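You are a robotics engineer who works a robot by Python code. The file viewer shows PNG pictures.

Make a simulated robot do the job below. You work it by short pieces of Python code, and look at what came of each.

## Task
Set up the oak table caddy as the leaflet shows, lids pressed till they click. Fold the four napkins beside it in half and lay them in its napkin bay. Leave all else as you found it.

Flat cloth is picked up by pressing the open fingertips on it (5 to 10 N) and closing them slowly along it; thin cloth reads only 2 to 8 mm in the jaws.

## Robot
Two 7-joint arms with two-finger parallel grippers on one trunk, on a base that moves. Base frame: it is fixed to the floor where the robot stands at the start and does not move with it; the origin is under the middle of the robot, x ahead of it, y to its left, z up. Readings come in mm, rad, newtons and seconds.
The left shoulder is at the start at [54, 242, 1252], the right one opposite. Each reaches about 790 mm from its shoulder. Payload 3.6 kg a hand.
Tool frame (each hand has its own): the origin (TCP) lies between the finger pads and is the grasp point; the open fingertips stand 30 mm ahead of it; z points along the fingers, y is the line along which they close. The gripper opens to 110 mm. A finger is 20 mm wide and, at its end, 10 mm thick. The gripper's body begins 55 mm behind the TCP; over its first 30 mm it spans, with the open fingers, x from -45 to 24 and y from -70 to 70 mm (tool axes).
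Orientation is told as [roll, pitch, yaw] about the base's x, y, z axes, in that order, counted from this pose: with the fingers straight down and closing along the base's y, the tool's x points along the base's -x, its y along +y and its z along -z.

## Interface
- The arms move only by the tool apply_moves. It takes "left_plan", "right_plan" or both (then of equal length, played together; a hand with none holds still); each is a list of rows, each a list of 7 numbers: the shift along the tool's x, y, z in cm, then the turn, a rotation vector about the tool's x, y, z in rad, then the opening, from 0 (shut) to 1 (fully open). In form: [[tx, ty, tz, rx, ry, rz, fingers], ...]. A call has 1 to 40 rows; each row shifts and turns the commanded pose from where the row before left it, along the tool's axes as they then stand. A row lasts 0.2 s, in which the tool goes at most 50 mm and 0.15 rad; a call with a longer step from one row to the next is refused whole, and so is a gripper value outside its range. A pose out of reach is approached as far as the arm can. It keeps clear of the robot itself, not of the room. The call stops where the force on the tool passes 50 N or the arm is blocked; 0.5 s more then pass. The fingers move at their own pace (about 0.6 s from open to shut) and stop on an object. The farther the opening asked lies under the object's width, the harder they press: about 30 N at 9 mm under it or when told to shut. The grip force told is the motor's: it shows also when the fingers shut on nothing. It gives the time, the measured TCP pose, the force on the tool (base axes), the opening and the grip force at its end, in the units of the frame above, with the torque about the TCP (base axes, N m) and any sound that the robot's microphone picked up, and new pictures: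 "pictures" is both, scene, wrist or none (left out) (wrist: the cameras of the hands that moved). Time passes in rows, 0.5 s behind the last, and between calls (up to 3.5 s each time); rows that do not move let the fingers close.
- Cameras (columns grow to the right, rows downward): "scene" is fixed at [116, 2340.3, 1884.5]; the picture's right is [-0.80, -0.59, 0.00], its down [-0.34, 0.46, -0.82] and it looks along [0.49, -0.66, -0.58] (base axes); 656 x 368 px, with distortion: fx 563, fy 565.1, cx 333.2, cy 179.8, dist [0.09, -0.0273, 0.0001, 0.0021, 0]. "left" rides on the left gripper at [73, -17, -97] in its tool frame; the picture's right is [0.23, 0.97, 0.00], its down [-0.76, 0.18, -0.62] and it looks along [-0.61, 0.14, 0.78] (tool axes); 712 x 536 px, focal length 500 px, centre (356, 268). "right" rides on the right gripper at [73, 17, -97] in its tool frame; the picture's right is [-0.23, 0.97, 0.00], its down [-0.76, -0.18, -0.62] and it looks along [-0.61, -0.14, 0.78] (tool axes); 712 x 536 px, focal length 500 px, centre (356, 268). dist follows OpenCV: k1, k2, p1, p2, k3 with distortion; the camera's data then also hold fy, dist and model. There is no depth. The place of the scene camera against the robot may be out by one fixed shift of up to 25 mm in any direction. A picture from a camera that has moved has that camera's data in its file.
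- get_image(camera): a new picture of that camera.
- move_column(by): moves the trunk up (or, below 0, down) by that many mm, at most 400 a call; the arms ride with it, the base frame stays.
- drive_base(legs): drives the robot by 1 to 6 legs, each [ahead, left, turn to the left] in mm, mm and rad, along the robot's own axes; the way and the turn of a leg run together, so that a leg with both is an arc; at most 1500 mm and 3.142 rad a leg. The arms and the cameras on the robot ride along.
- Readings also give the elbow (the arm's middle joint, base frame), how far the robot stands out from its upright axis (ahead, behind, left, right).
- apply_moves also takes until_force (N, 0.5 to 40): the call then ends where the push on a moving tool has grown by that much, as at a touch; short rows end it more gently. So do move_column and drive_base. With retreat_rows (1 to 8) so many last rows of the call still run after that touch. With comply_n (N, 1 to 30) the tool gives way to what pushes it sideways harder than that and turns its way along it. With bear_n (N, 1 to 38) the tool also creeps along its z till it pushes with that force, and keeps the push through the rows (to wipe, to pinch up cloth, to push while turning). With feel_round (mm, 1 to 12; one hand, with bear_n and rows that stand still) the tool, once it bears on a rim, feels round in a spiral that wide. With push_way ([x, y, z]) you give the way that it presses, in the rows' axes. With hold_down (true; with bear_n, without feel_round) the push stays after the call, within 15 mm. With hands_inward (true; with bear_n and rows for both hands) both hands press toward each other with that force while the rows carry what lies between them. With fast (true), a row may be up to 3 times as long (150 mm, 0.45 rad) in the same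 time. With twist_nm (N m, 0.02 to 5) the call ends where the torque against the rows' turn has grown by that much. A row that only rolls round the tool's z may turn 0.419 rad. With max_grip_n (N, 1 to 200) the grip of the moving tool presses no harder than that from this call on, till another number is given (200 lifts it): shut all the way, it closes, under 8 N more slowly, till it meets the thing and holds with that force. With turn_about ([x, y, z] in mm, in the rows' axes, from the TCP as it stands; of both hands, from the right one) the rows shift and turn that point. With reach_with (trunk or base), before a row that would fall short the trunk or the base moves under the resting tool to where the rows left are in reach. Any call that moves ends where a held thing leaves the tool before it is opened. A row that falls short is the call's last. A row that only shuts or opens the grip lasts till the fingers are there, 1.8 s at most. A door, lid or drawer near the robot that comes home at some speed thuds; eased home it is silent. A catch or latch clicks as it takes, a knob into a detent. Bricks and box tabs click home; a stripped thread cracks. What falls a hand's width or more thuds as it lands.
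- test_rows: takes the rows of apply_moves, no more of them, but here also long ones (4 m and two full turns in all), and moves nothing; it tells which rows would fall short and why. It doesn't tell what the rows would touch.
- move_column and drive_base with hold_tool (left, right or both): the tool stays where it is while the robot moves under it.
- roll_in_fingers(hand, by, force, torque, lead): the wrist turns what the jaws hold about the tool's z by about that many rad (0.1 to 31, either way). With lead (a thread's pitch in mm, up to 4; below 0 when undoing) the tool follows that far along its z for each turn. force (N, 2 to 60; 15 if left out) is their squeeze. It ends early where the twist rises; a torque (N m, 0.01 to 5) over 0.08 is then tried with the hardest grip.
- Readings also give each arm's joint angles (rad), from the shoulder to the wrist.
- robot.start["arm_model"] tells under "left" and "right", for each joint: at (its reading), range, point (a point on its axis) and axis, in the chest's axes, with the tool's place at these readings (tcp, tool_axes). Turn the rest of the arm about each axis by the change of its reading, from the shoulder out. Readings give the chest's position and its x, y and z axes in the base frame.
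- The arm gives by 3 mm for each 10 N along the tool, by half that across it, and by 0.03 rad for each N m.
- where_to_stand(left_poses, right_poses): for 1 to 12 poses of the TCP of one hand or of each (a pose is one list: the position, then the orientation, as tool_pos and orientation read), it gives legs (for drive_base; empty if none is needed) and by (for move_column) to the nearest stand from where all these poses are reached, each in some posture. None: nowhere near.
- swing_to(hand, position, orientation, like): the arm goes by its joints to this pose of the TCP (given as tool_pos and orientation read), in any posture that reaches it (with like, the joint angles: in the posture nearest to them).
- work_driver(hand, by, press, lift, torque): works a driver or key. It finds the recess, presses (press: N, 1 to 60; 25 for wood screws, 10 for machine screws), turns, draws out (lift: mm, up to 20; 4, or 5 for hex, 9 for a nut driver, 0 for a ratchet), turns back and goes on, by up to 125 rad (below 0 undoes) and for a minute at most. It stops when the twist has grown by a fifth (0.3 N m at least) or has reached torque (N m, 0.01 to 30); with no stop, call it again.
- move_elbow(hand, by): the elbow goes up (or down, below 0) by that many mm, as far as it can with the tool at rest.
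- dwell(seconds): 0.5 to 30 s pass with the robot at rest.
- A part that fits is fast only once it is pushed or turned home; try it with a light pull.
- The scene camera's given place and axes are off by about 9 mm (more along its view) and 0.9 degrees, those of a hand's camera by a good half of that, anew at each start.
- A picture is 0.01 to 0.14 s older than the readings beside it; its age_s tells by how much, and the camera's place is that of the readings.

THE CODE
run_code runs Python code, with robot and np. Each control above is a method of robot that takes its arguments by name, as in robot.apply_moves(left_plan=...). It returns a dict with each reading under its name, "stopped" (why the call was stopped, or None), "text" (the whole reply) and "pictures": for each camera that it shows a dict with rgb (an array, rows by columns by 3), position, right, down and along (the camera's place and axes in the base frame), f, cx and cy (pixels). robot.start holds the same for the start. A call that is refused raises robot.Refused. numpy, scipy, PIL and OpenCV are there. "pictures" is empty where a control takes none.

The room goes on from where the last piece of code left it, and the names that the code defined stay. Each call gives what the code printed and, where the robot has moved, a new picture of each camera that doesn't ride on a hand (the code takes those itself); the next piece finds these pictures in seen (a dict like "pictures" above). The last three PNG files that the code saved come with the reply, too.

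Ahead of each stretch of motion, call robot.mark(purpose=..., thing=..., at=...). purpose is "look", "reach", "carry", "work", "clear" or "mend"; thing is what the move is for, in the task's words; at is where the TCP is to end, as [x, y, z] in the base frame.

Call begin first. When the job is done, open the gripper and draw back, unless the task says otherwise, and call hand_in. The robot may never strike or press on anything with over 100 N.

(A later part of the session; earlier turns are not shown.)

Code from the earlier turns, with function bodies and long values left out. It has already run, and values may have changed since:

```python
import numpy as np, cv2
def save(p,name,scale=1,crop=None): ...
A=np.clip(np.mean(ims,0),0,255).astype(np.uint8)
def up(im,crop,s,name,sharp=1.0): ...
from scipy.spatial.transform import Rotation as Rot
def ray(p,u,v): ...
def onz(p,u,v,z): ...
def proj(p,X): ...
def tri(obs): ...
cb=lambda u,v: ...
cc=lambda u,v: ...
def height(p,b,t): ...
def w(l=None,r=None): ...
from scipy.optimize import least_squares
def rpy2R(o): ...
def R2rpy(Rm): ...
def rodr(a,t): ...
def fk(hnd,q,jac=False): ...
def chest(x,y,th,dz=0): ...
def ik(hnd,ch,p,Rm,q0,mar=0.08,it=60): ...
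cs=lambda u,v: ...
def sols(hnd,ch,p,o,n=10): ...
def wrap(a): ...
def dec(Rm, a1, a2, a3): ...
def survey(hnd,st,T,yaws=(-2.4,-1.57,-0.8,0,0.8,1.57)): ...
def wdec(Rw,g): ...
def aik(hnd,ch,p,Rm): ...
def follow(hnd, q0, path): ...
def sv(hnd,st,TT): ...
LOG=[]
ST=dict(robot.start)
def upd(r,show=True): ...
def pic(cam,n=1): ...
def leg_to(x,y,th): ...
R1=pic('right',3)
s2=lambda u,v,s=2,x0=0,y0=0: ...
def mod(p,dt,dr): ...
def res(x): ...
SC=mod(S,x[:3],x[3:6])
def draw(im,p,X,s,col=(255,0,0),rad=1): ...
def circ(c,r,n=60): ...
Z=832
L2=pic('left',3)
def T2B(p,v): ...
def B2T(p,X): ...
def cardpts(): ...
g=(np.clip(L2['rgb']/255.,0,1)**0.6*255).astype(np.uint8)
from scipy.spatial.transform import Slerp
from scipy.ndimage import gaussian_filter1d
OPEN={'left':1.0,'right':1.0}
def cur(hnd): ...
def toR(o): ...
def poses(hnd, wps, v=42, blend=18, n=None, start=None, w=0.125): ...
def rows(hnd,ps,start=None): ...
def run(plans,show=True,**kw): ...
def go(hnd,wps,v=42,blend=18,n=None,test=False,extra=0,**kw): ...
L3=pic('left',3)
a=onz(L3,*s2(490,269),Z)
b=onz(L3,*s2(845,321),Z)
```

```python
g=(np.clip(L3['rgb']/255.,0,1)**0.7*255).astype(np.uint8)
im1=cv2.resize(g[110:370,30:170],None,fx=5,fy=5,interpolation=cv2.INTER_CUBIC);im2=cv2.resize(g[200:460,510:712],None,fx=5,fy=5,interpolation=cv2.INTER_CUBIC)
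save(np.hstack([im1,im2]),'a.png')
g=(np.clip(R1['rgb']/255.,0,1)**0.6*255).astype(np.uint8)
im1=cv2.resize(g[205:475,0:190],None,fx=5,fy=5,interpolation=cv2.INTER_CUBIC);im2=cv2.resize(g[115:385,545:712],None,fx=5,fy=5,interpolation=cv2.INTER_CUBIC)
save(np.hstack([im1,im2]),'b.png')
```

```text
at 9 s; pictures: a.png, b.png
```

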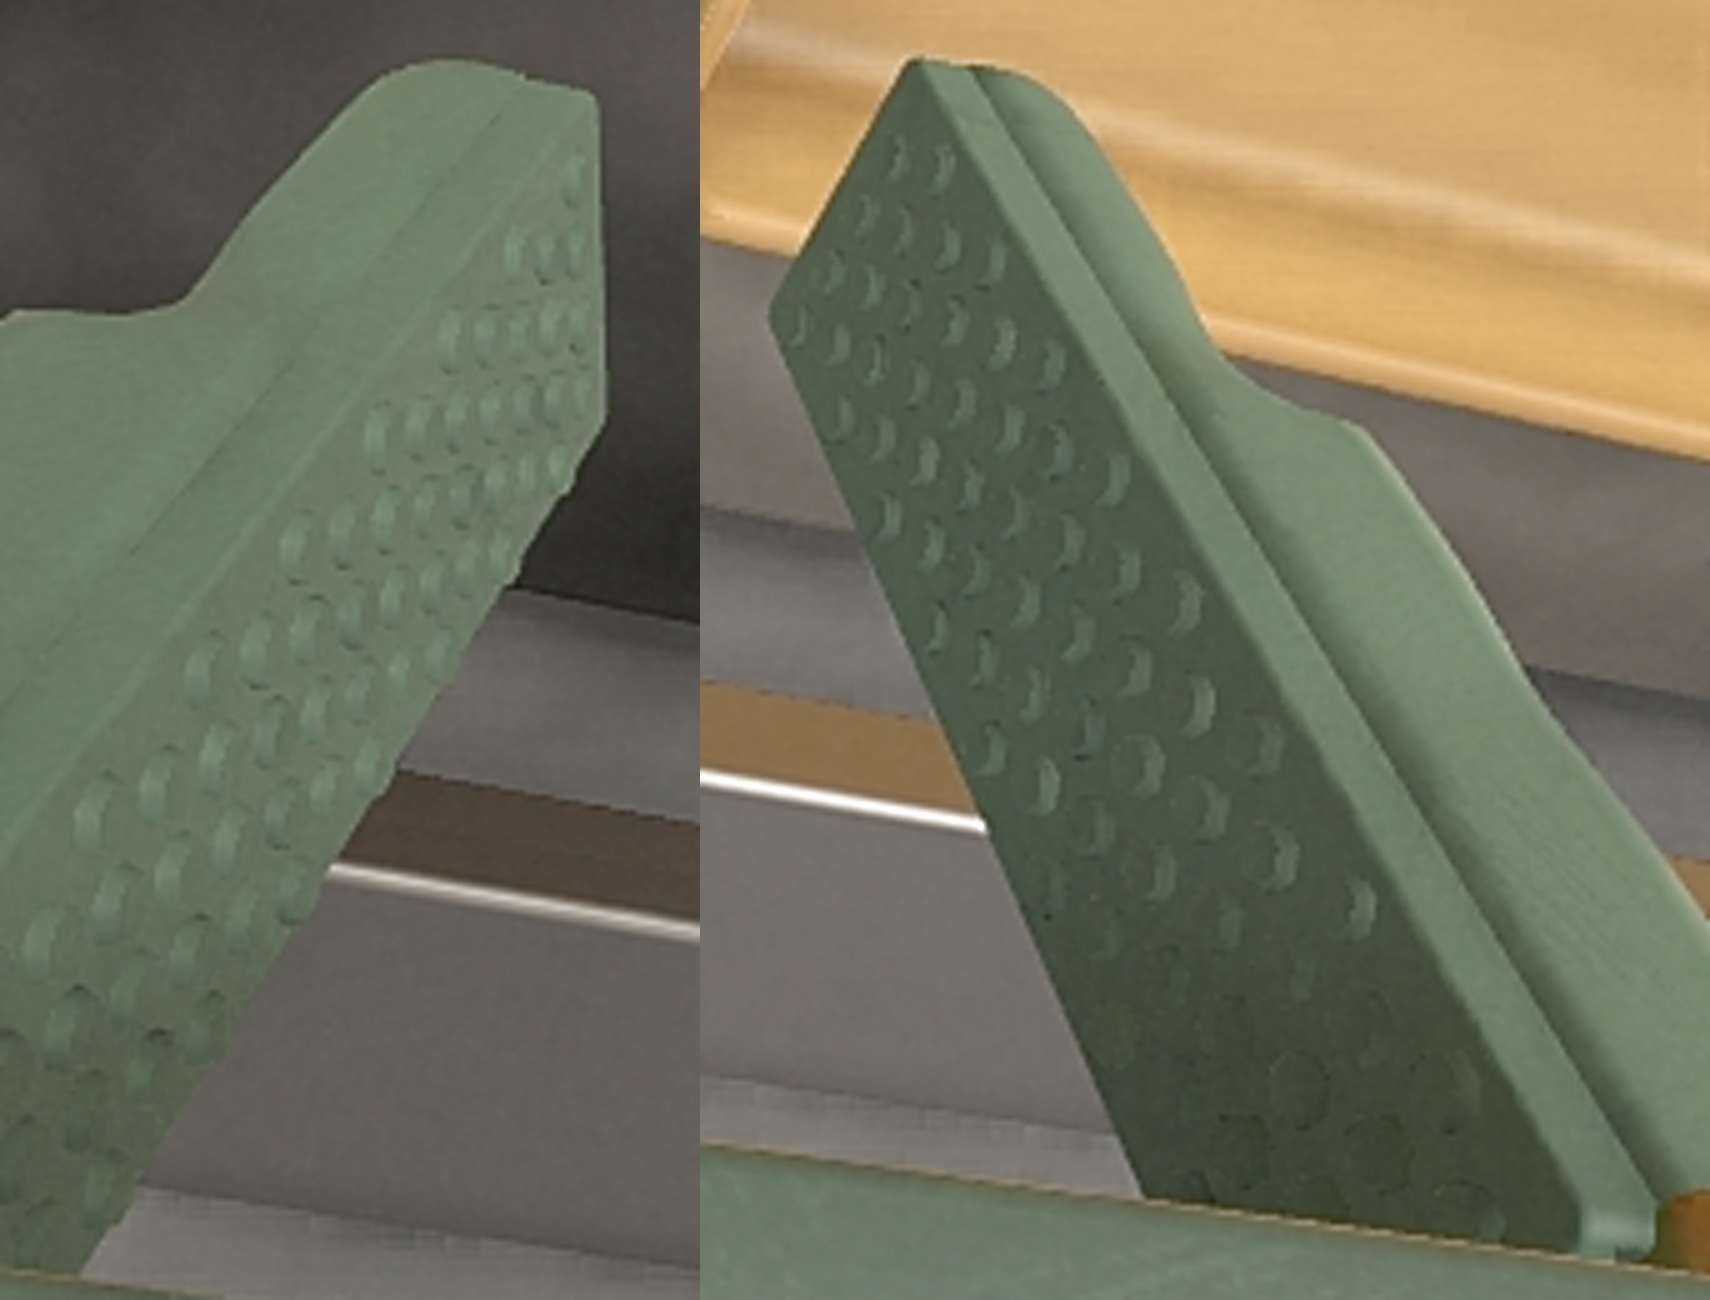

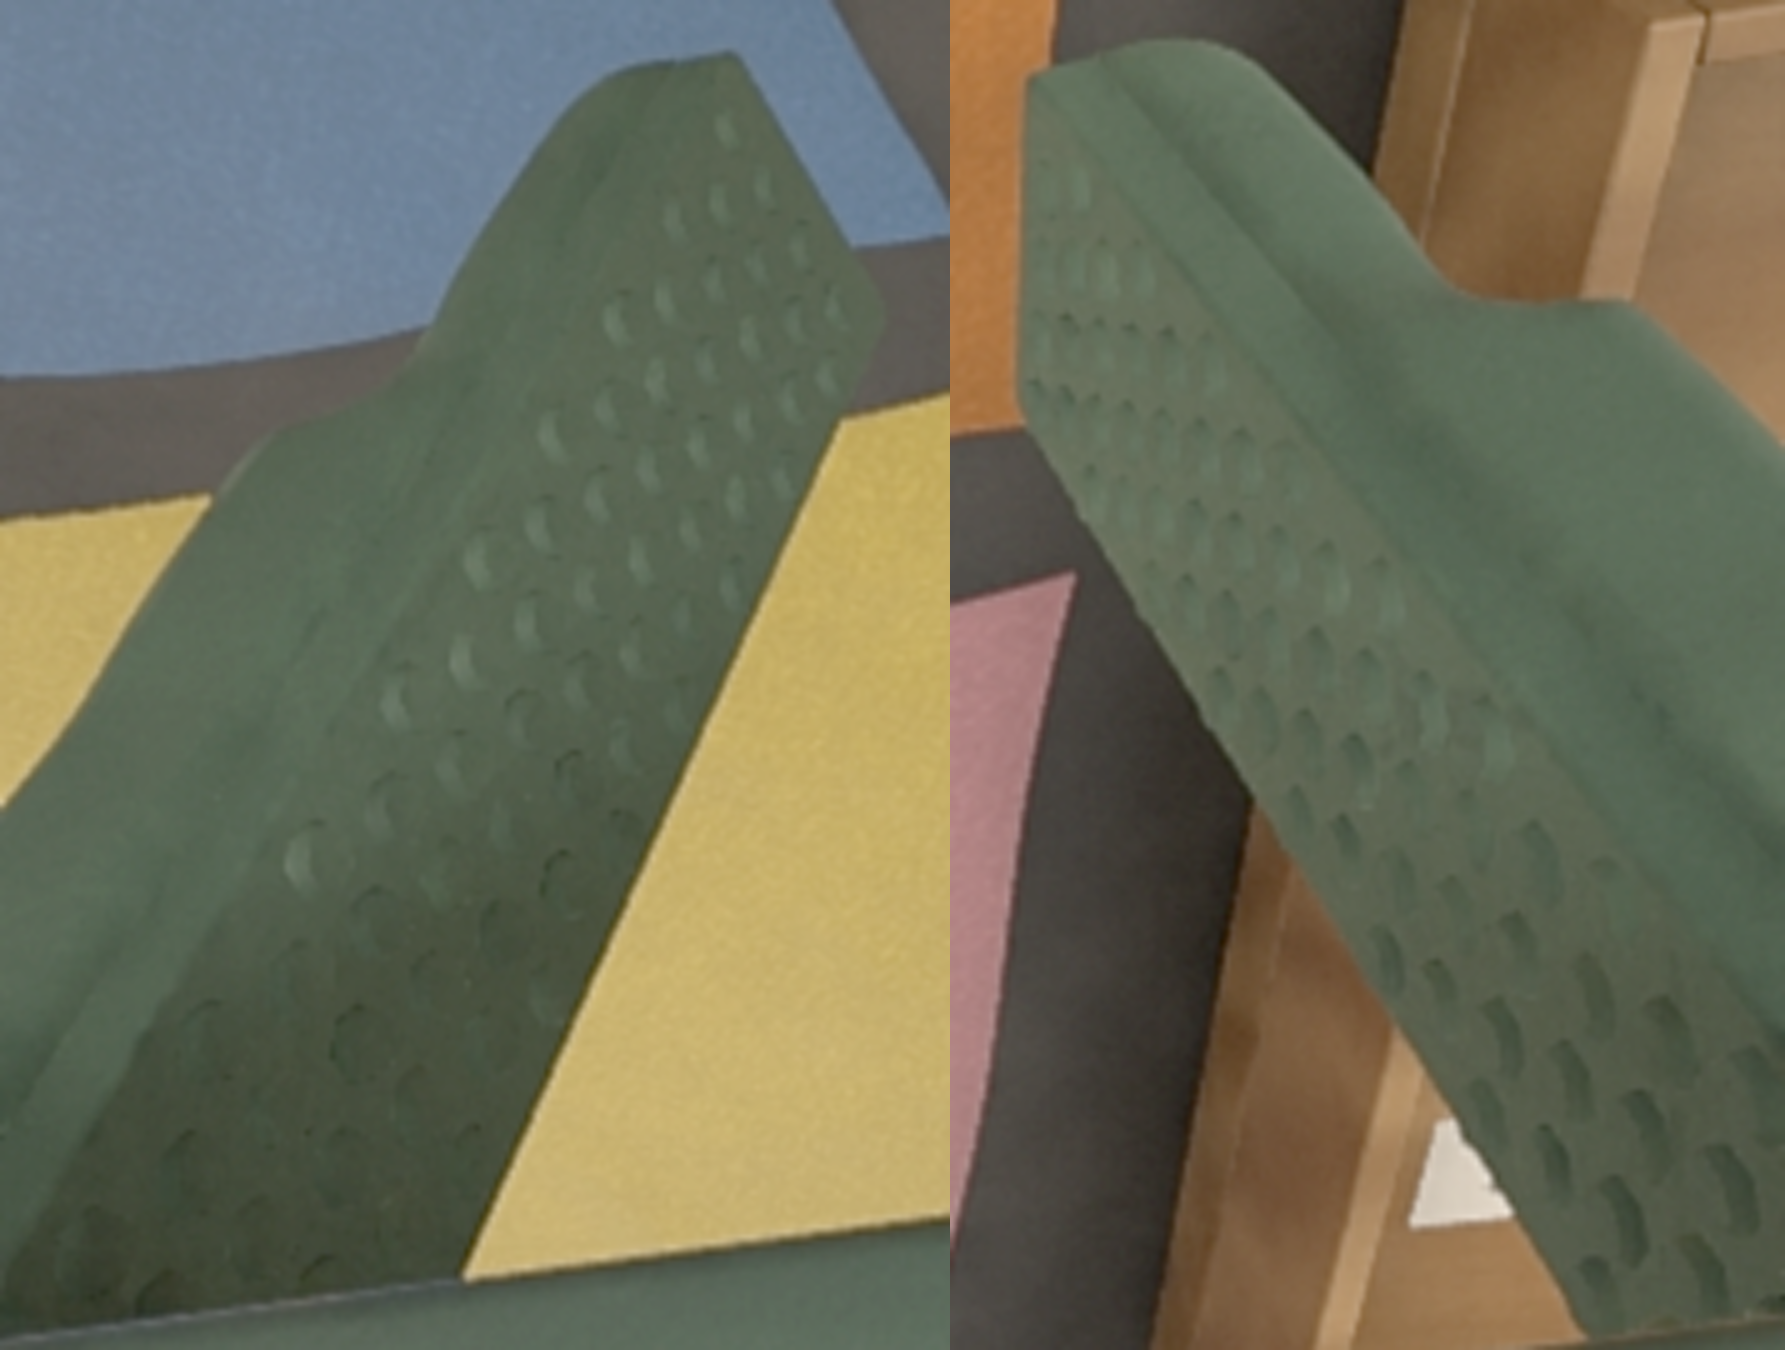

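```python
NOM={}
for hnd,p in(('left',L3),('right',R1)):
    sg=-1 if hnd=='left' else 1
    c=np.array([73,17*sg,-97.]);al=-c/np.linalg.norm(c);
    NOM[hnd]=dict(position=B2T(p,p['position'])[0],right=p['right']@p['tR'],down=p['down']@p['tR'],along=p['along']@p['tR'],f=p['f'],cx=p['cx'],cy=p['cy'])
    print(hnd,NOM[hnd]['position'],np.round(NOM[hnd]['along'],4).tolist(),np.round(NOM[hnd]['right'],4).tolist())
for p in LOG:
    if p['cam']!='scene': print(p['cam'],B2T(p,p['position'])[0],np.round(p['along']@p['tR'],4).tolist(),np.round(p['right']@p['tR'],4).tolist())
la=lambda u,v:s2(u,v,5,30,110);lb=lambda u,v:s2(u-700,v,5,510,200);ra=lambda u,v:s2(u,v,5,0,205);rb=lambda u,v:s2(u-950,v,5,545,115)
FC={'left':[((1,-1),la(597,95)),((-1,-1),la(607,420)),((1,1),lb(917,52)),((-1,1),lb(766,316))],
    'right':[((1,-1),ra(733,48)),((-1,-1),ra(888,312)),((1,1),rb(1027,75)),((-1,1),rb(1017,405))]}
FE={'left':[((-1,-1),la(85,1268)),((-1,1),lb(1142,1195)),((1,1),lb(1580,1195))],'right':[((-1,-1),ra(465,1278)),((-1,1),rb(1590,1338))]}
def fres(x,sig=1.0):
    g,zt,w_=x[12:15];r=[[(g-56)/2,(zt-29)/2,(w_-10)/1]]
    for i,hnd in enumerate(('left','right')):
        c=mod(NOM[hnd],x[6*i:6*i+3],x[6*i+3:6*i+6]);r+=[x[6*i:6*i+3]/3,x[6*i+3:6*i+6]/0.006]
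        for (sx,sy),uv in FC[hnd]: r.append((proj(c,[sx*w_,sy*g,zt])[0]-uv)/sig)
        for (sx,sy),uv in FE[hnd]:
            a,b=proj(c,[[sx*w_,sy*g,zt],[sx*w_,sy*g,-30]]);d=(b-a)/np.linalg.norm(b-a);r.append([np.cross(d,uv-a)/3/sig])
    return np.concatenate(r)
so=least_squares(fres,np.r_[np.zeros(12),56,29,10],x_scale='jac');x=so.x
print(x[:3],x[3:6]*57.3,x[6:9],x[9:12]*57.3,x[12:],so.cost);print(so.fun)
```

```text
left [ 73.51 -17.1  -97.82] [-0.6085, 0.1405, 0.7811] [0.2269, 0.9739, 0.0016]
right [ 73.06  16.44 -96.73] [-0.6084, -0.1413, 0.7809] [-0.2266, 0.9739, -0.0002]
left [ 73.54 -17.57 -97.85] [-0.608, 0.1414, 0.7812] [0.2268, 0.9739, 0.0003]
right [ 73.06  16.44 -96.73] [-0.6084, -0.1413, 0.7809] [-0.2266, 0.9739, -0.0002]
left [ 72.88 -17.64 -97.83] [-0.6075, 0.1428, 0.7814] [0.2273, 0.9739, -0.0012]
right [ 72.73  16.66 -96.76] [-0.6087, -0.1426, 0.7804] [-0.229, 0.9734, -0.0008]
left [ 73.51 -17.1  -97.82] [-0.6085, 0.1405, 0.7811] [0.2269, 0.9739, 0.0016]
[ 0.76  0.2  -0.09] [-0.29  0.01  0.29] [-0.35  1.92  2.55] [-0.01 -0.08 -0.26] [57.76 27.91 10.08] 3.214823831715945
[ 0.88 -0.55  0.08  0.25  0.07 -0.03 -0.84  0.03  0.85  0.   -0.34  0.14
 -0.07 -0.55  0.49  0.62 -0.   -0.31  0.27 -0.28 -0.12  0.64  0.85 -0.03
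 -0.23 -0.76  0.3  -0.05  0.11  0.41 -0.13 -0.51 -0.06  0.27 -0.36  0.05]
at 9 s; pictures: none, as the robot has not moved
```

```python
CAL={'left':x[:6].copy(),'right':x[6:12].copy()}
def cal(p):
    if p['cam']=='scene':
        q=dict(p);q.update({k:SC[k] for k in('position','right','down','along')});return q
    c=CAL[p['cam']];return mod(p,p['tR']@c[:3],p['tR']@c[3:])
c3=cal(L3)
c=[onz(c3,*s2(*u),920) for u in [(420,449),(896,507),(877,575),(421,522)]];cc0=np.mean(c,0);print(np.round(c,1),cc0)
r=go('left',[([cc0[0],cc0[1],962],0.05),([cc0[0],cc0[1],916],0.05)],v=30,blend=12)
L4=cal(pic('left',3));save(L4,'l.png',2)
```

```text
[[1141.2 1000.3  920. ]
 [1136.6 1098.8  920. ]
 [1155.5 1100.5  920. ]
 [1160.  1000.8  920. ]] [1148.3  1050.11  920.  ]
t=10.6 rows=6 stopped=None
   left [1147.3, 1050.6, 934.1] [-0.007, -0.006, 0.058] F [-0.2, 0.0, -0.1] T [0.01, -0.04, 0.01] w 109.9 g 0.1 q [-1.2, 2.1, 0.2, 0.9, 2.9, -1.1, 0.5] el [898.0, 1064.0, 1273.0]
   > left hand out of reach, approached as far as the arm can: row 5 (row 5: joint 1, 5 at its end (1 is at the shoulder); short by 9.0 mm and 0.0 rad)
   > left joints allow a turn about the tool's z of: [3.491, -2.443]
at 11 s; pictures: scene, l.png
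```

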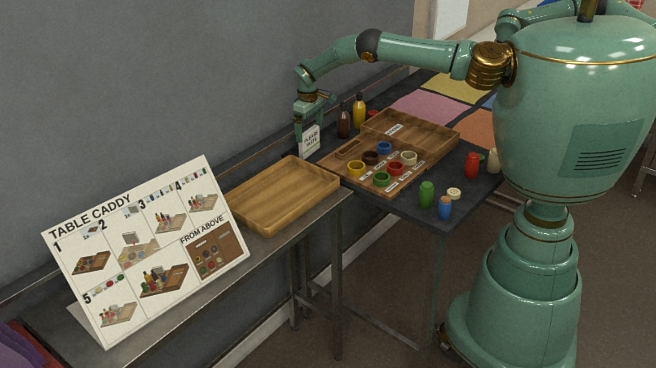

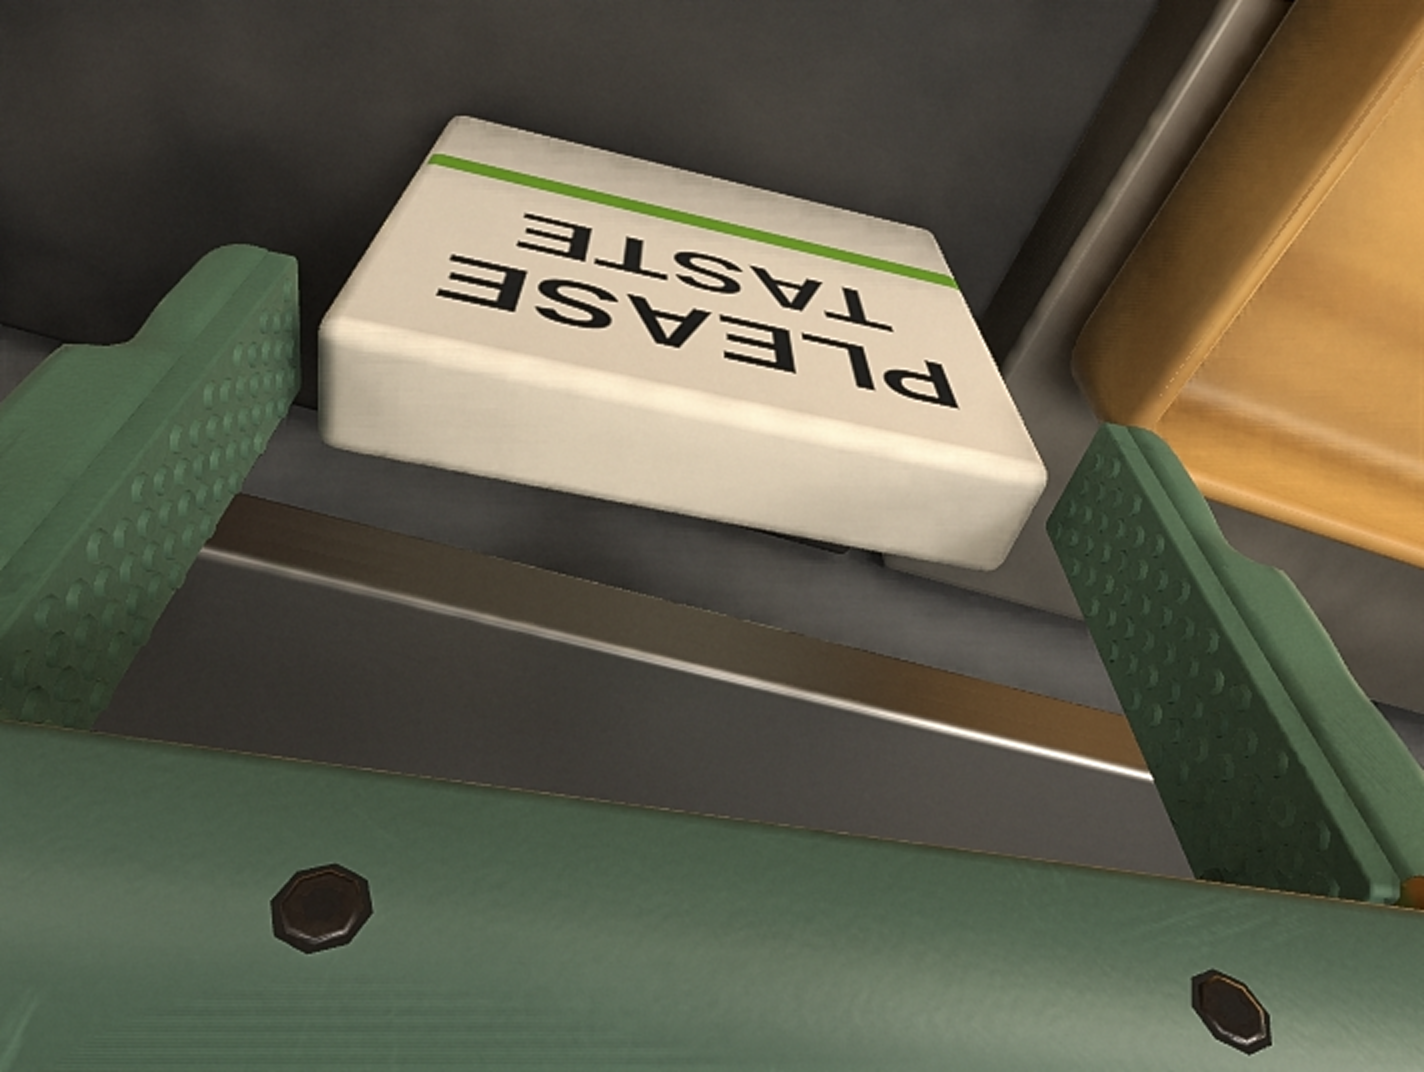

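```python
def chn(): return np.array(ST['chest position'],float),np.array(ST['chest axes']).T
def elbows(hnd,p,o):
    Q,M,El,D=aik(hnd,chn(),p,toR(o));k=np.sign(Q[:,5])==np.sign(ST[hnd+'_joint angles'][5])
    print('D',round(D))
    for q,m,e in list(zip(Q[k],M[k],El[k]))[::2]: print(q.round(1),round(m,2),e.round())
elbows('left',cur('left')[0],cur('left')[1])
r=upd(robot.move_elbow(hand='left',by=-70))
```

```text
D 569
[ 1.8  0.6  2.4  0.9 -1.9 -1.2 -0.1] 0.2 [ 909.  954. 1258.]
[ 1.7  0.6  2.2  0.9 -1.7 -1.3 -0.1] 0.32 [ 908.  942. 1246.]
[ 1.6  0.6  2.1  0.9 -1.5 -1.4 -0.1] 0.44 [ 906.  932. 1232.]
[ 1.6  0.5  2.   0.9 -1.3 -1.5 -0.1] 0.57 [ 903.  925. 1216.]
[ 1.5  0.5  1.9  0.9 -1.1 -1.5 -0.1] 0.69 [ 900.  920. 1200.]
[ 1.4  0.5  1.8  0.9 -0.9 -1.6 -0. ] 0.81 [ 896.  919. 1183.]
[ 1.3  0.5  1.6  0.9 -0.7 -1.7  0. ] 0.83 [ 892.  920. 1166.]
[ 1.3  0.5  1.5  0.9 -0.5 -1.8  0.1] 0.83 [ 887.  925. 1150.]
[ 1.2  0.5  1.4  0.9 -0.3 -1.9  0.2] 0.83 [ 883.  932. 1135.]
[ 1.1  0.5  1.3  0.9 -0.1 -2.   0.3] 0.83 [ 879.  942. 1121.]
[ 1.   0.5  1.1  0.9  0.1 -2.1  0.4] 0.77 [ 874.  954. 1110.]
[ 1.   0.6  1.   0.9  0.3 -2.2  0.5] 0.7 [ 870.  968. 1101.]
[ 0.9  0.6  0.9  0.9  0.5 -2.2  0.6] 0.66 [ 867.  983. 1094.]
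[ 0.8  0.6  0.8  0.9  0.7 -2.2  0.7] 0.63 [ 863. 1000. 1090.]
[ 0.8  0.7  0.6  0.9  0.8 -2.2  0.7] 0.62 [ 861. 1017. 1089.]
[ 0.7  0.8  0.5  0.9  1.  -2.2  0.8] 0.64 [ 859. 1034. 1091.]
[ 0.7  0.8  0.4  0.9  1.2 -2.2  0.9] 0.68 [ 858. 1051. 1096.]
[ 0.6  0.9  0.3  0.9  1.3 -2.1  0.9] 0.73 [ 858. 1066. 1104.]
[ 0.6  1.   0.1  0.9  1.4 -2.1  0.9] 0.8 [ 858. 1080. 1114.]
[ 0.6  1.  -0.   0.9  1.5 -2.   0.9] 0.83 [ 860. 1092. 1126.]
[ 0.6  1.1 -0.2  0.9  1.6 -1.9  0.9] 0.83 [ 862. 1102. 1140.]
[ 0.7  1.2 -0.4  0.9  1.8 -1.8  0.9] 0.83 [ 864. 1109. 1155.]
[ 0.8  1.2 -0.7  0.9  1.9 -1.7  0.9] 0.83 [ 867. 1114. 1172.]
[ 0.9  1.3 -1.   0.9  2.  -1.6  0.9] 0.83 [ 871. 1115. 1189.]
[ 1.2  1.3 -1.4  0.9  2.1 -1.5  0.8] 0.76 [ 875. 1114. 1205.]
[ 1.4  1.3 -1.8  0.9  2.2 -1.4  0.8] 0.64 [ 880. 1109. 1221.]
[ 1.7  1.3 -2.2  0.9  2.4 -1.3  0.7] 0.4 [ 884. 1102. 1236.]
[ 1.8  1.2 -2.5  0.9  2.5 -1.2  0.6] 0.09 [ 889. 1092. 1250.]
[ 1.8  0.7  2.5  0.9 -2.2 -1.1 -0.1] 0.07 [ 909.  968. 1268.]
t=11.0 stopped=None
   left_tool_pos: [1147.3, 1050.6, 933.9]
   left_orientation: [-0.005, -0.005, 0.058]
   left_contact_force: [-0.1, 0.0, 0.0]
   left_torque: [0.0, -0.01, 0.0]
   left_width: 109.9
   left_grasp_force: 0.1
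   left_joint angles: [-1.161, 2.059, 0.175, 0.871, 2.878, -1.1, 0.463]
   left hand out of reach, approached as far as the arm can: row 1
   right_tool_pos: [696.5, 570.0, 1029.6]
   right_orientation: [-0.005, -0.001, -0.785]
   right_contact_force: [0.1, -0.1, -0.3]
   right_torque: [0.01, 0.02, 0.01]
   right_width: 109.9
   right_grasp_force: 0.0
   right_joint angles: [1.735, 0.143, -1.754, 1.665, -2.025, 1.674, -2.136]
   robot x, y, heading: [388.0, 846.9, -0.784]
   chest position: [412.2, 822.0, 1254.7]
at 11 s; pictures: scene
```

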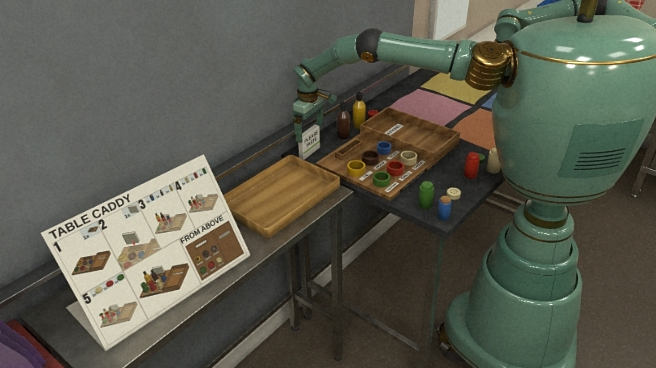

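```python
r=upd(robot.move_column(by=-20),False);print(r['stopped'],ST['left_tool_pos'],ST['left_orientation'],ST['left_contact_force'],ST['chest position'],ST['chest axes'])
L5=cal(pic('left',2))
print(robot.test_rows(left_plan=[[0,0,0,0,0,0,0.7]])['text'])
save(L5,'l.png',1.5)
```

```text
None [1146.8, 1050.2, 914.1] [-0.007, -0.004, 0.056] [-0.3, -0.2, -0.1] [415.5, 818.4, 1234.1] [[0.7027, -0.7032, -0.1082], [0.7073, 0.7069, 0.0], [0.0765, -0.0765, 0.9941]]
every row is in reach
at 12 s; pictures: scene, l.png
```

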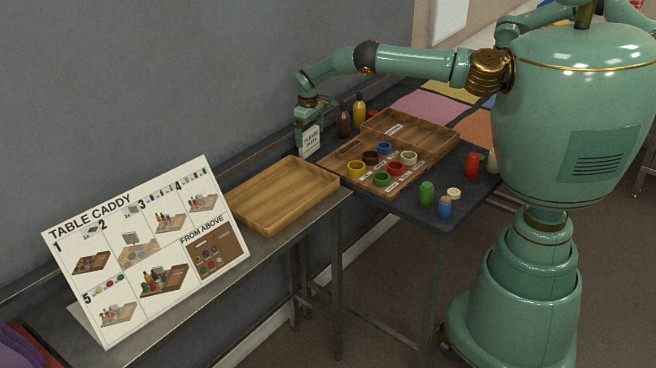

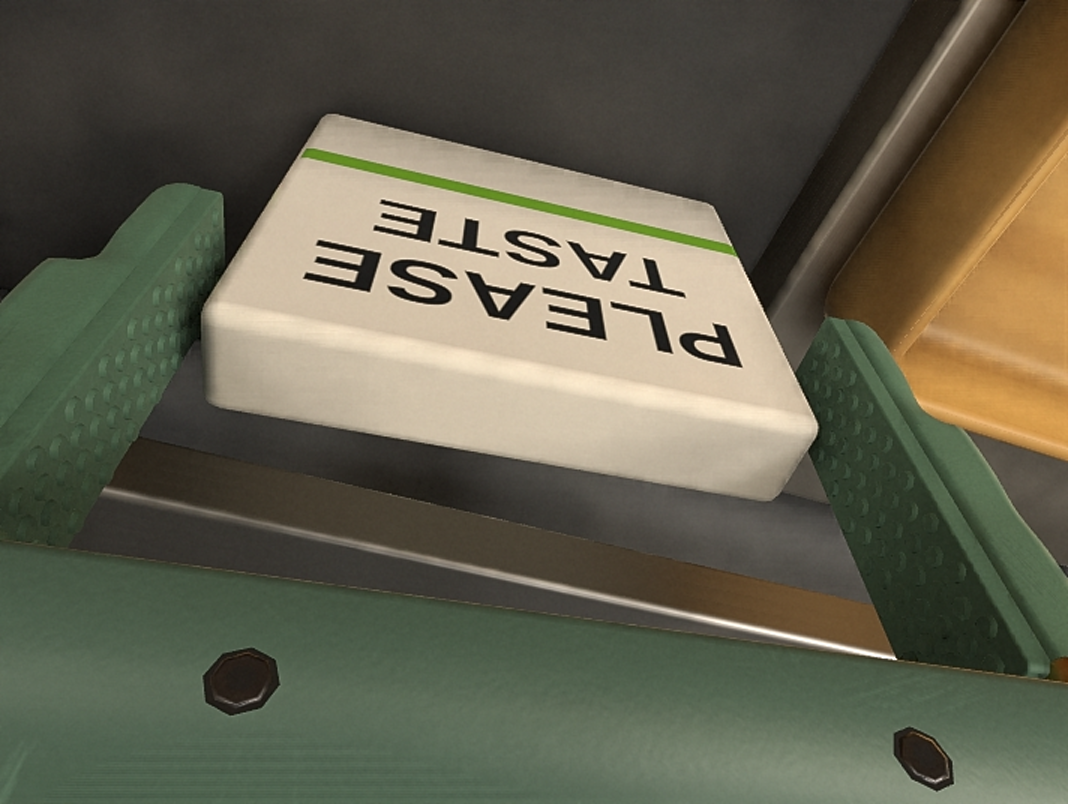

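```python
r=run({'left':[[0,0,0,0,0,0,0.75]]},max_grip_n=25)
L6=cal(pic('left',2))
if 90<ST['left_width']<102:
    robot.mark(purpose='carry',thing='card',at=[1017,991,928])
    p,_=cur('left')
    wps=[([p[0]-4,p[1],985],0.05),([1040,1002,990],-0.03),([1020,991,972],-0.045)]
    go('left',wps,test=True)
    r=go('left',wps,v=35,blend=14)
    L7=cal(pic('left',3));save(L6,'a.png',1.5);save(L7,'l.png',2)
```

```text
t=12.8 rows=1 stopped=None
   left [1147.6, 1049.9, 914.5] [-0.005, 0.0, 0.058] F [-1.0, 0.0, 1.6] T [-0.01, 0.06, 0.0] w 99.7 g 24.0 q [-1.2, 2.0, 0.4, 0.9, 2.7, -1.2, 0.6] el [895.0, 1080.0, 1245.0]
   > left joints allow a turn about the tool's z of: [3.491, -2.443]
every row is in reach
t=14.4 rows=9 stopped=stopped in row 6 (left hand): the held thing left the tool; the commanded pose is now the measured one
   left [1075.2, 1018.5, 987.6] [0.0, -0.005, -0.002] F [-0.2, -0.1, 0.1] T [0.03, -0.01, 0.01] w 82.2 g 0.0 q [-0.1, 1.8, -0.2, 1.5, 2.2, -1.4, 1.0] el [847.0, 1160.0, 1288.0]
   > left joints allow a turn about the tool's z of: [4.189, -2.443]
   > stopped in row 6 (left hand): the held thing left the tool; the commanded pose is now the measured one
at 14 s; pictures: scene, a.png, l.png
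```

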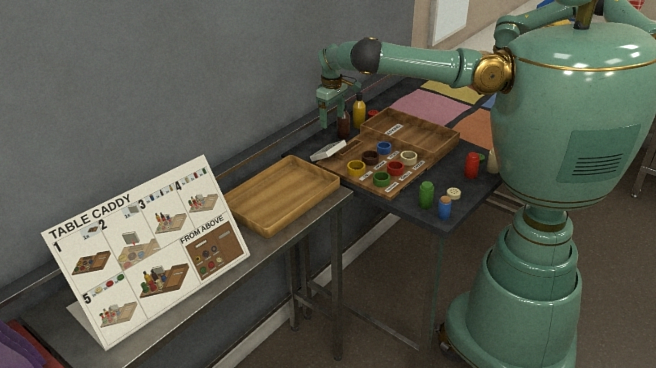

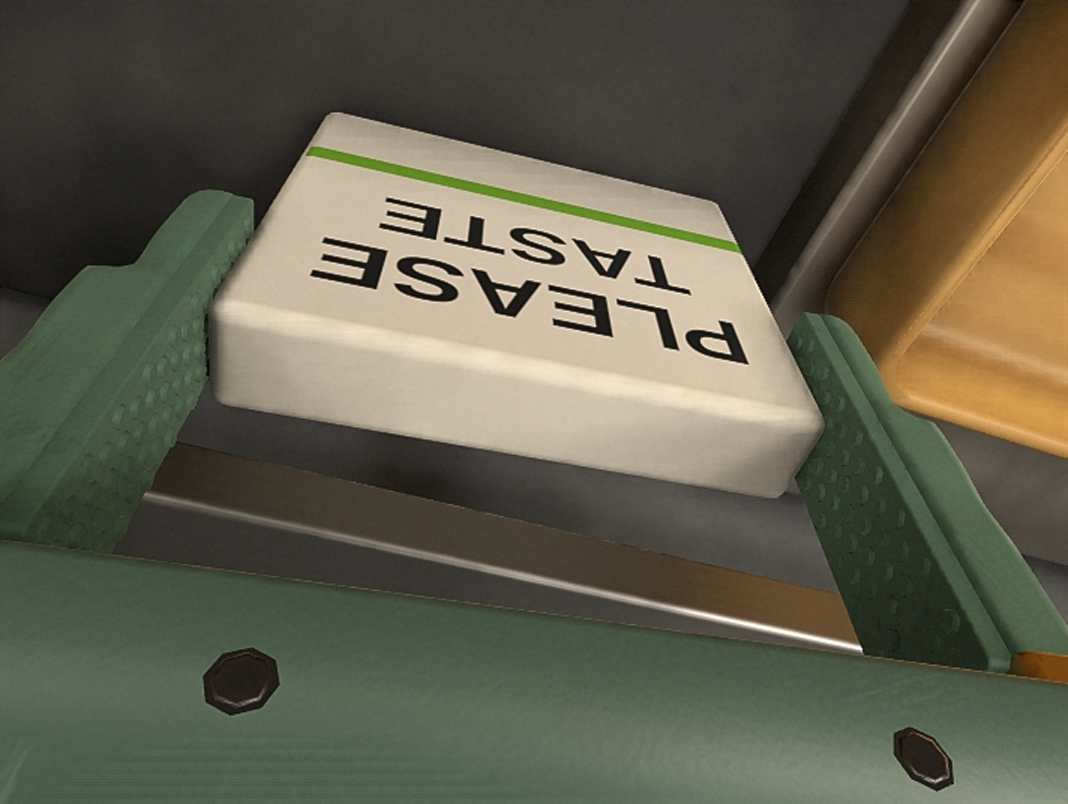

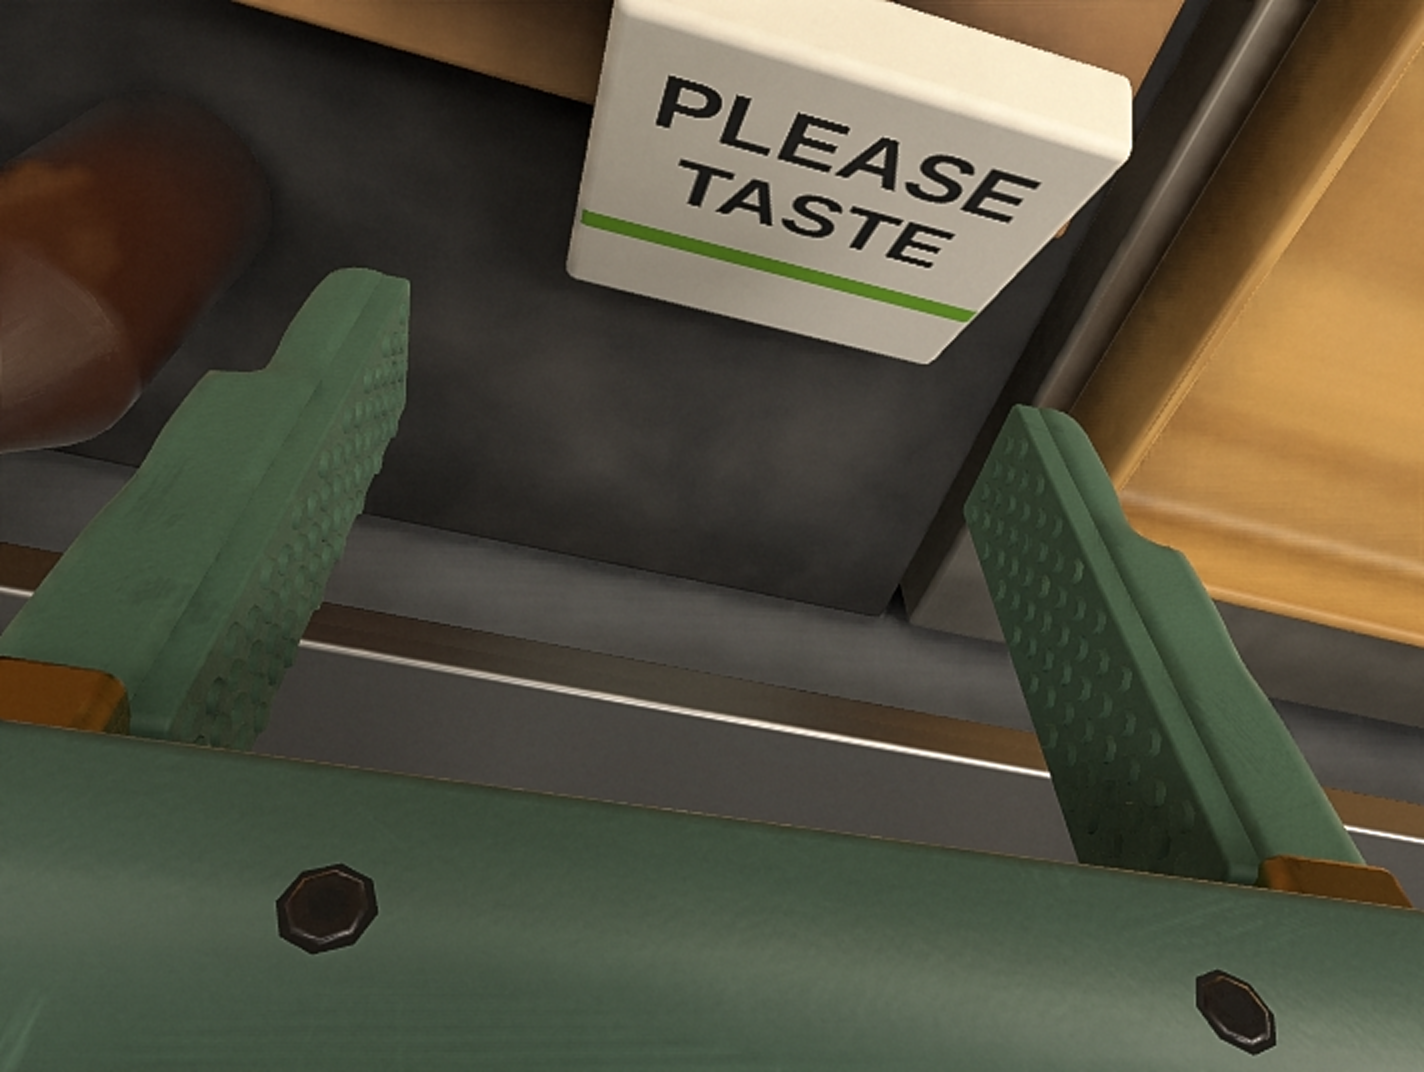

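```python
L8=cal(pic('left',3));S8=cal(pic('scene',12))
print(np.abs(L8['rgb'].astype(int)-L7['rgb']).mean())
up(S8['rgb'],(285,110,385,190),12,'a.png',0.5);save(L8,'l.png',3,(230,0,712,260))
print(r['text'])
```

```text
3.541527789423668
clock: 14.4
left_tool_pos: [1075.2, 1018.5, 987.6]
left_orientation: [0.0, -0.005, -0.002]
left_contact_force: [-0.2, -0.1, 0.1]
left_torque: [0.03, -0.01, 0.01]
left_width: 82.2
left_grasp_force: 0.0
left_joint angles: [-0.133, 1.798, -0.202, 1.501, 2.224, -1.354, 1.044]
left_elbow: [847.0, 1160.1, 1287.8]
right_tool_pos: [696.2, 570.0, 1009.9]
right_orientation: [-0.004, -0.001, -0.785]
right_contact_force: [0.1, 0.3, -0.4]
right_torque: [-0.05, 0.0, 0.01]
right_width: 109.9
right_grasp_force: 0.0
right_joint angles: [1.888, 0.108, -1.908, 1.684, -1.819, 1.478, -2.058]
right_elbow: [471.9, 411.0, 1288.1]
left joints allow a turn about the tool's z of: [4.189, -2.443]
trunk travel left (down, up): [-348.0, 416.0]
robot x, y, heading: [388.0, 846.9, -0.784]
stands out: [470.0, 310.0, 660.0, 310.0]
chest position: [415.8, 818.2, 1234.2]
chest axes: [[0.7027, -0.7032, -0.1085], [0.7074, 0.7068, -0.0001], [0.0767, -0.0767, 0.9941]]
stopped in row 6 (left hand): the held thing left the tool; the commanded pose is now the measured one
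at 14 s; pictures: a.png, l.png
```

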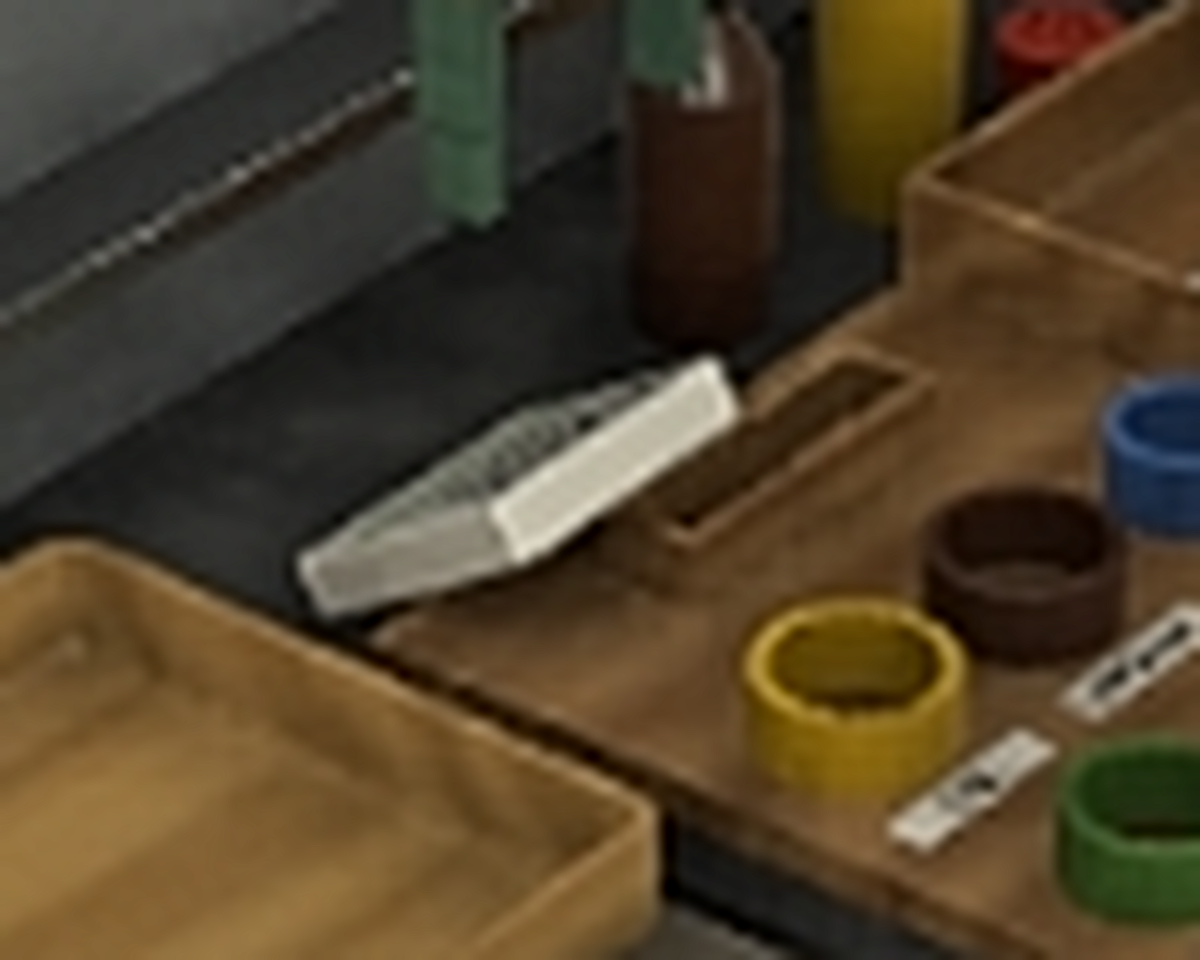

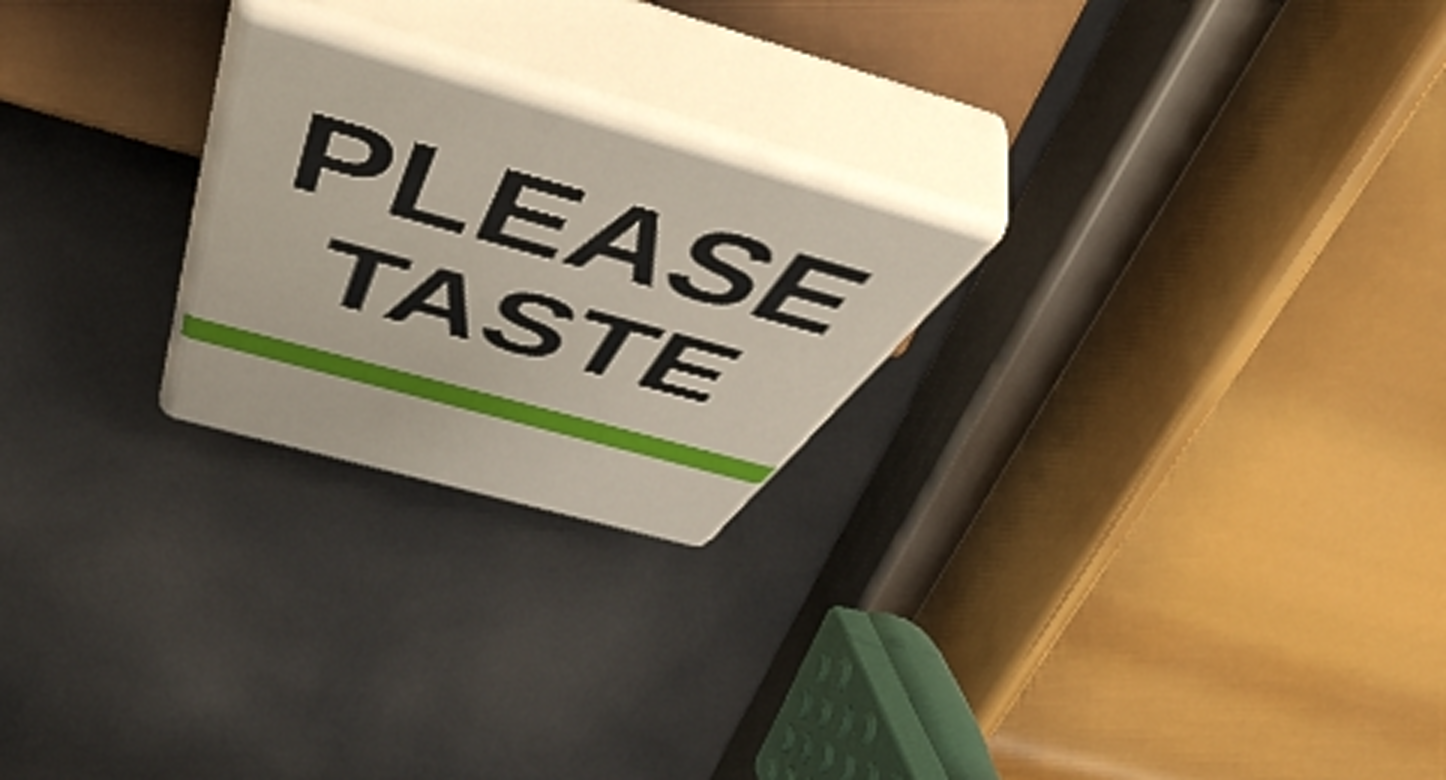

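```python
c3=cal(L3)
s15=lambda u,v:s2(u,v,1.5)
# printed marks on the face, seen from three hand poses
for nm,o in {'P':[(c3,*s2(837,465)),(L4,*s2(959,408)),(L5,*s15(742,367))],'E':[(c3,*s2(490,422)),(L4,*s2(436,294)),(L5,*s15(304,279))],
 'botR':[(c3,*s2(490,269)),(L4,*s2(456,113)),(L5,*s15(328,112))],'botL':[(c3,*s2(845,321)),(L4,*s2(932,230)),(L5,*s15(713,204))],
 'gR':[(c3,*s2(475,313)),(L4,*s2(430,158)),(L5,*s15(303,153))],'gL':[(c3,*s2(853,365)),(L4,*s2(958,283)),(L5,*s15(733,249))],
 'topR':[(c3,*s2(420,449)),(L4,*s2(318,320)),(L5,*s15(200,308))],'topL':[(c3,*s2(896,507)),(L4,*s2(1049,471)),(L5,*s15(820,425))]}.items(): print(nm,tri(o))
print('tbl corner',tri([(L4,*s2(848,552)),(L8,*s2(882,616))]))
a8=lambda u,v:s2(u,v,12,285,110);b8=lambda u,v:s2(u,v,3,230,0)
print('top back L',tri([(S8,*a8(490,505)),(L8,*b8(1008,240))]))
print('top front L',tri([(S8,*a8(520,565)),(L8,*b8(1008,112))]))
print('top back R',tri([(S8,*a8(713,354)),(L8,*b8(230,18))]))
print('bot back L',tri([(S8,*a8(296,562)),(L8,*b8(703,548))]))
print('bot back R',tri([(S8,*a8(525,405)),(L8,*b8(158,415))]))
print('cadFL',onz(L8,*b8(903,357),845.7),onz(c3,*s2(962,127),845.7))
```

```text
P (array([1142.52, 1089.83,  897.79]), [0.4, 0.4, 0.1])
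E (array([1137.61, 1011.78,  911.85]), [0.8, 0.7, 0.4])
botR (array([1141.62,  998.87,  832.71]), [1.0, 0.7, 0.3])
botL (array([1143.57, 1100.74,  816.98]), [1.3, 0.8, 0.5])
gR (array([1140.1 , 1000.03,  861.82]), [0.9, 0.5, 0.4])
gL (array([1142.26, 1099.66,  846.77]), [0.9, 0.3, 0.7])
topR (array([1137.82, 1000.75,  924.8 ]), [0.5, 0.5, 0.3])
topL (array([1142.7 , 1102.1 ,  910.22]), [0.6, 0.7, 0.2])
tbl corner (array([1229.  , 1114.35,  824.5 ]), [2.0, 2.0])
top back L (array([1041.58, 1091.44,  894.64]), [3.3, 3.3])
top front L (array([1030.97, 1091.57,  878.88]), [2.7, 2.7])
top back R (array([1038.05,  992.38,  893.68]), [3.8, 3.8])
bot back L (array([1113.58, 1086.88,  847.41]), [3.7, 3.7])
bot back R (array([1106.92,  988.85,  851.87]), [4.4, 4.4])
cadFL [1077.41 1108.86  845.7 ] [1078.16 1107.69  845.7 ]
at 14 s; pictures: none, as the robot has not moved
```

```python
# card frame: x thickness (front face -T/2), y width, z up, origin at bottom centre
def cardP(d):
    W,H,Tk,hg,py,pz,ey=d
    return dict(botR=[-Tk/2,-W/2,0],botL=[-Tk/2,W/2,0],topR=[-Tk/2,-W/2,H],topL=[-Tk/2,W/2,H],rearR=[Tk/2,-W/2,H],rearL=[Tk/2,W/2,H],gR=[-Tk/2,-W/2+.5,hg],gL=[-Tk/2,W/2-.5,hg],P=[-Tk/2,py,pz],E=[-Tk/2,ey,pz])
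V=[(c3,dict(P=s2(837,465),E=s2(490,422),botR=s2(490,269),botL=s2(845,321),gR=s2(475,313),gL=s2(853,365),topR=s2(420,449),topL=s2(896,507),rearL=s2(877,575),rearR=s2(421,522))),
(L4,dict(P=s2(959,408),E=s2(436,294),botR=s2(456,113),botL=s2(932,230),gR=s2(430,158),gL=s2(958,283),topR=s2(318,320),topL=s2(1049,471),rearL=s2(997,573),rearR=s2(320,443))),
(L5,dict(P=s15(742,367),E=s15(304,279),botR=s15(328,112),botL=s15(713,204),gR=s15(303,153),gL=s15(733,249),topR=s15(200,308),topL=s15(820,425),rearL=s15(775,503),rearR=s15(206,405))),
(L6,dict(P=s15(748,364),E=s15(310,276),botR=s15(331,110),botL=s15(716,201),gR=s15(307,151),gL=s15(739,247),topR=s15(207,306),topL=s15(826,422),rearL=s15(781,500),rearR=s15(213,403))),
(L8,dict(P=b8(312,113),E=b8(873,268),botL=b8(158,415),botR=b8(703,549),gL=b8(183,325),gR=b8(767,476),topL=b8(230,18),topR=b8(1010,240),rearR=b8(1008,112)))]
def cres(x):
    d=np.r_[100.5,x[:6]];Pm=cardP(d);r=[]
    for i,(p,o) in enumerate(V):
        t=x[6+6*i:9+6*i];Rm=Rot.from_rotvec(x[9+6*i:12+6*i]).as_matrix()
        for k,uv in o.items(): r.append((proj(p,t+Rm@Pm[k])[0]-uv)/(0.5 if k in 'PE' else 1.2))
    return np.concatenate(r)
R8=rodr([0,1,0],-0.9)@rodr([0,0,1],np.pi)
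x0=np.r_[90,19,28,39,78,-39,np.tile([1150,1050,828,0,0,0.05],4),1105,1040,840,Rot.from_matrix(R8).as_rotvec()]
so=least_squares(cres,x0,x_scale='jac');x=so.x;print(x[:6],so.cost)
for i,(p,o) in enumerate(V):
    t=x[6+6*i:9+6*i];Rm=Rot.from_rotvec(x[9+6*i:12+6*i]).as_matrix()
    print(i,t,np.round(Rot.from_matrix(Rm).as_euler('xyz'),3).tolist(),'up',Rm[:,2].round(3).tolist(),'tool: bottom',B2T(p,t)[0],'top',B2T(p,t+Rm[:,2]*x[0])[0])
CD=np.r_[100.5,x[:6]];ct,cR=t,Rm
print({k:(t+Rm@v).round(1).tolist() for k,v in cardP(CD).items()})
```

```text
[ 91.23  19.15  27.29  38.92  78.22 -38.37] 25.759905087748162
0 [1152.35 1049.54  825.63] [-0.01, -0.021, 0.041] up [-0.021, 0.009, 1.0] tool: bottom [-57.87   0.31 164.45] top [-55.76   1.44  73.26]
1 [1152.02 1047.8   825.26] [-0.011, -0.017, 0.038] up [-0.018, 0.01, 1.0] tool: bottom [ -3.9   -2.31 108.89] top [-2.89 -1.9  17.66]
2 [1151.82 1047.71  825.17] [-0.014, -0.015, 0.04] up [-0.016, 0.013, 1.0] tool: bottom [-4.52 -2.14 88.96] top [-3.54 -1.51 -2.26]
3 [1151.45 1048.65  825.26] [-0.015, -0.01, 0.041] up [-0.011, 0.014, 1.0] tool: bottom [-3.77 -1.03 89.24] top [-2.84 -0.14 -1.98]
4 [1113.05 1040.58  833.27] [0.04, 0.983, 3.132] up [-0.831, 0.047, 0.554] tool: bottom [-37.03  22.15 154.52] top [ 38.56  26.32 103.61]
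{'botR': [1120.5, 1090.7, 840.1], 'botL': [1116.2, 990.3, 842.3], 'topR': [1044.6, 1095.0, 890.7], 'topL': [1040.4, 994.7, 892.9], 'rearR': [1034.0, 1095.1, 874.7], 'rearL': [1029.8, 994.8, 876.9], 'gR': [1097.8, 1091.5, 855.3], 'gL': [1093.6, 992.1, 857.4], 'P': [1051.7, 1005.4, 885.4], 'E': [1055.0, 1082.6, 883.7]}
at 14 s; pictures: none, as the robot has not moved
```

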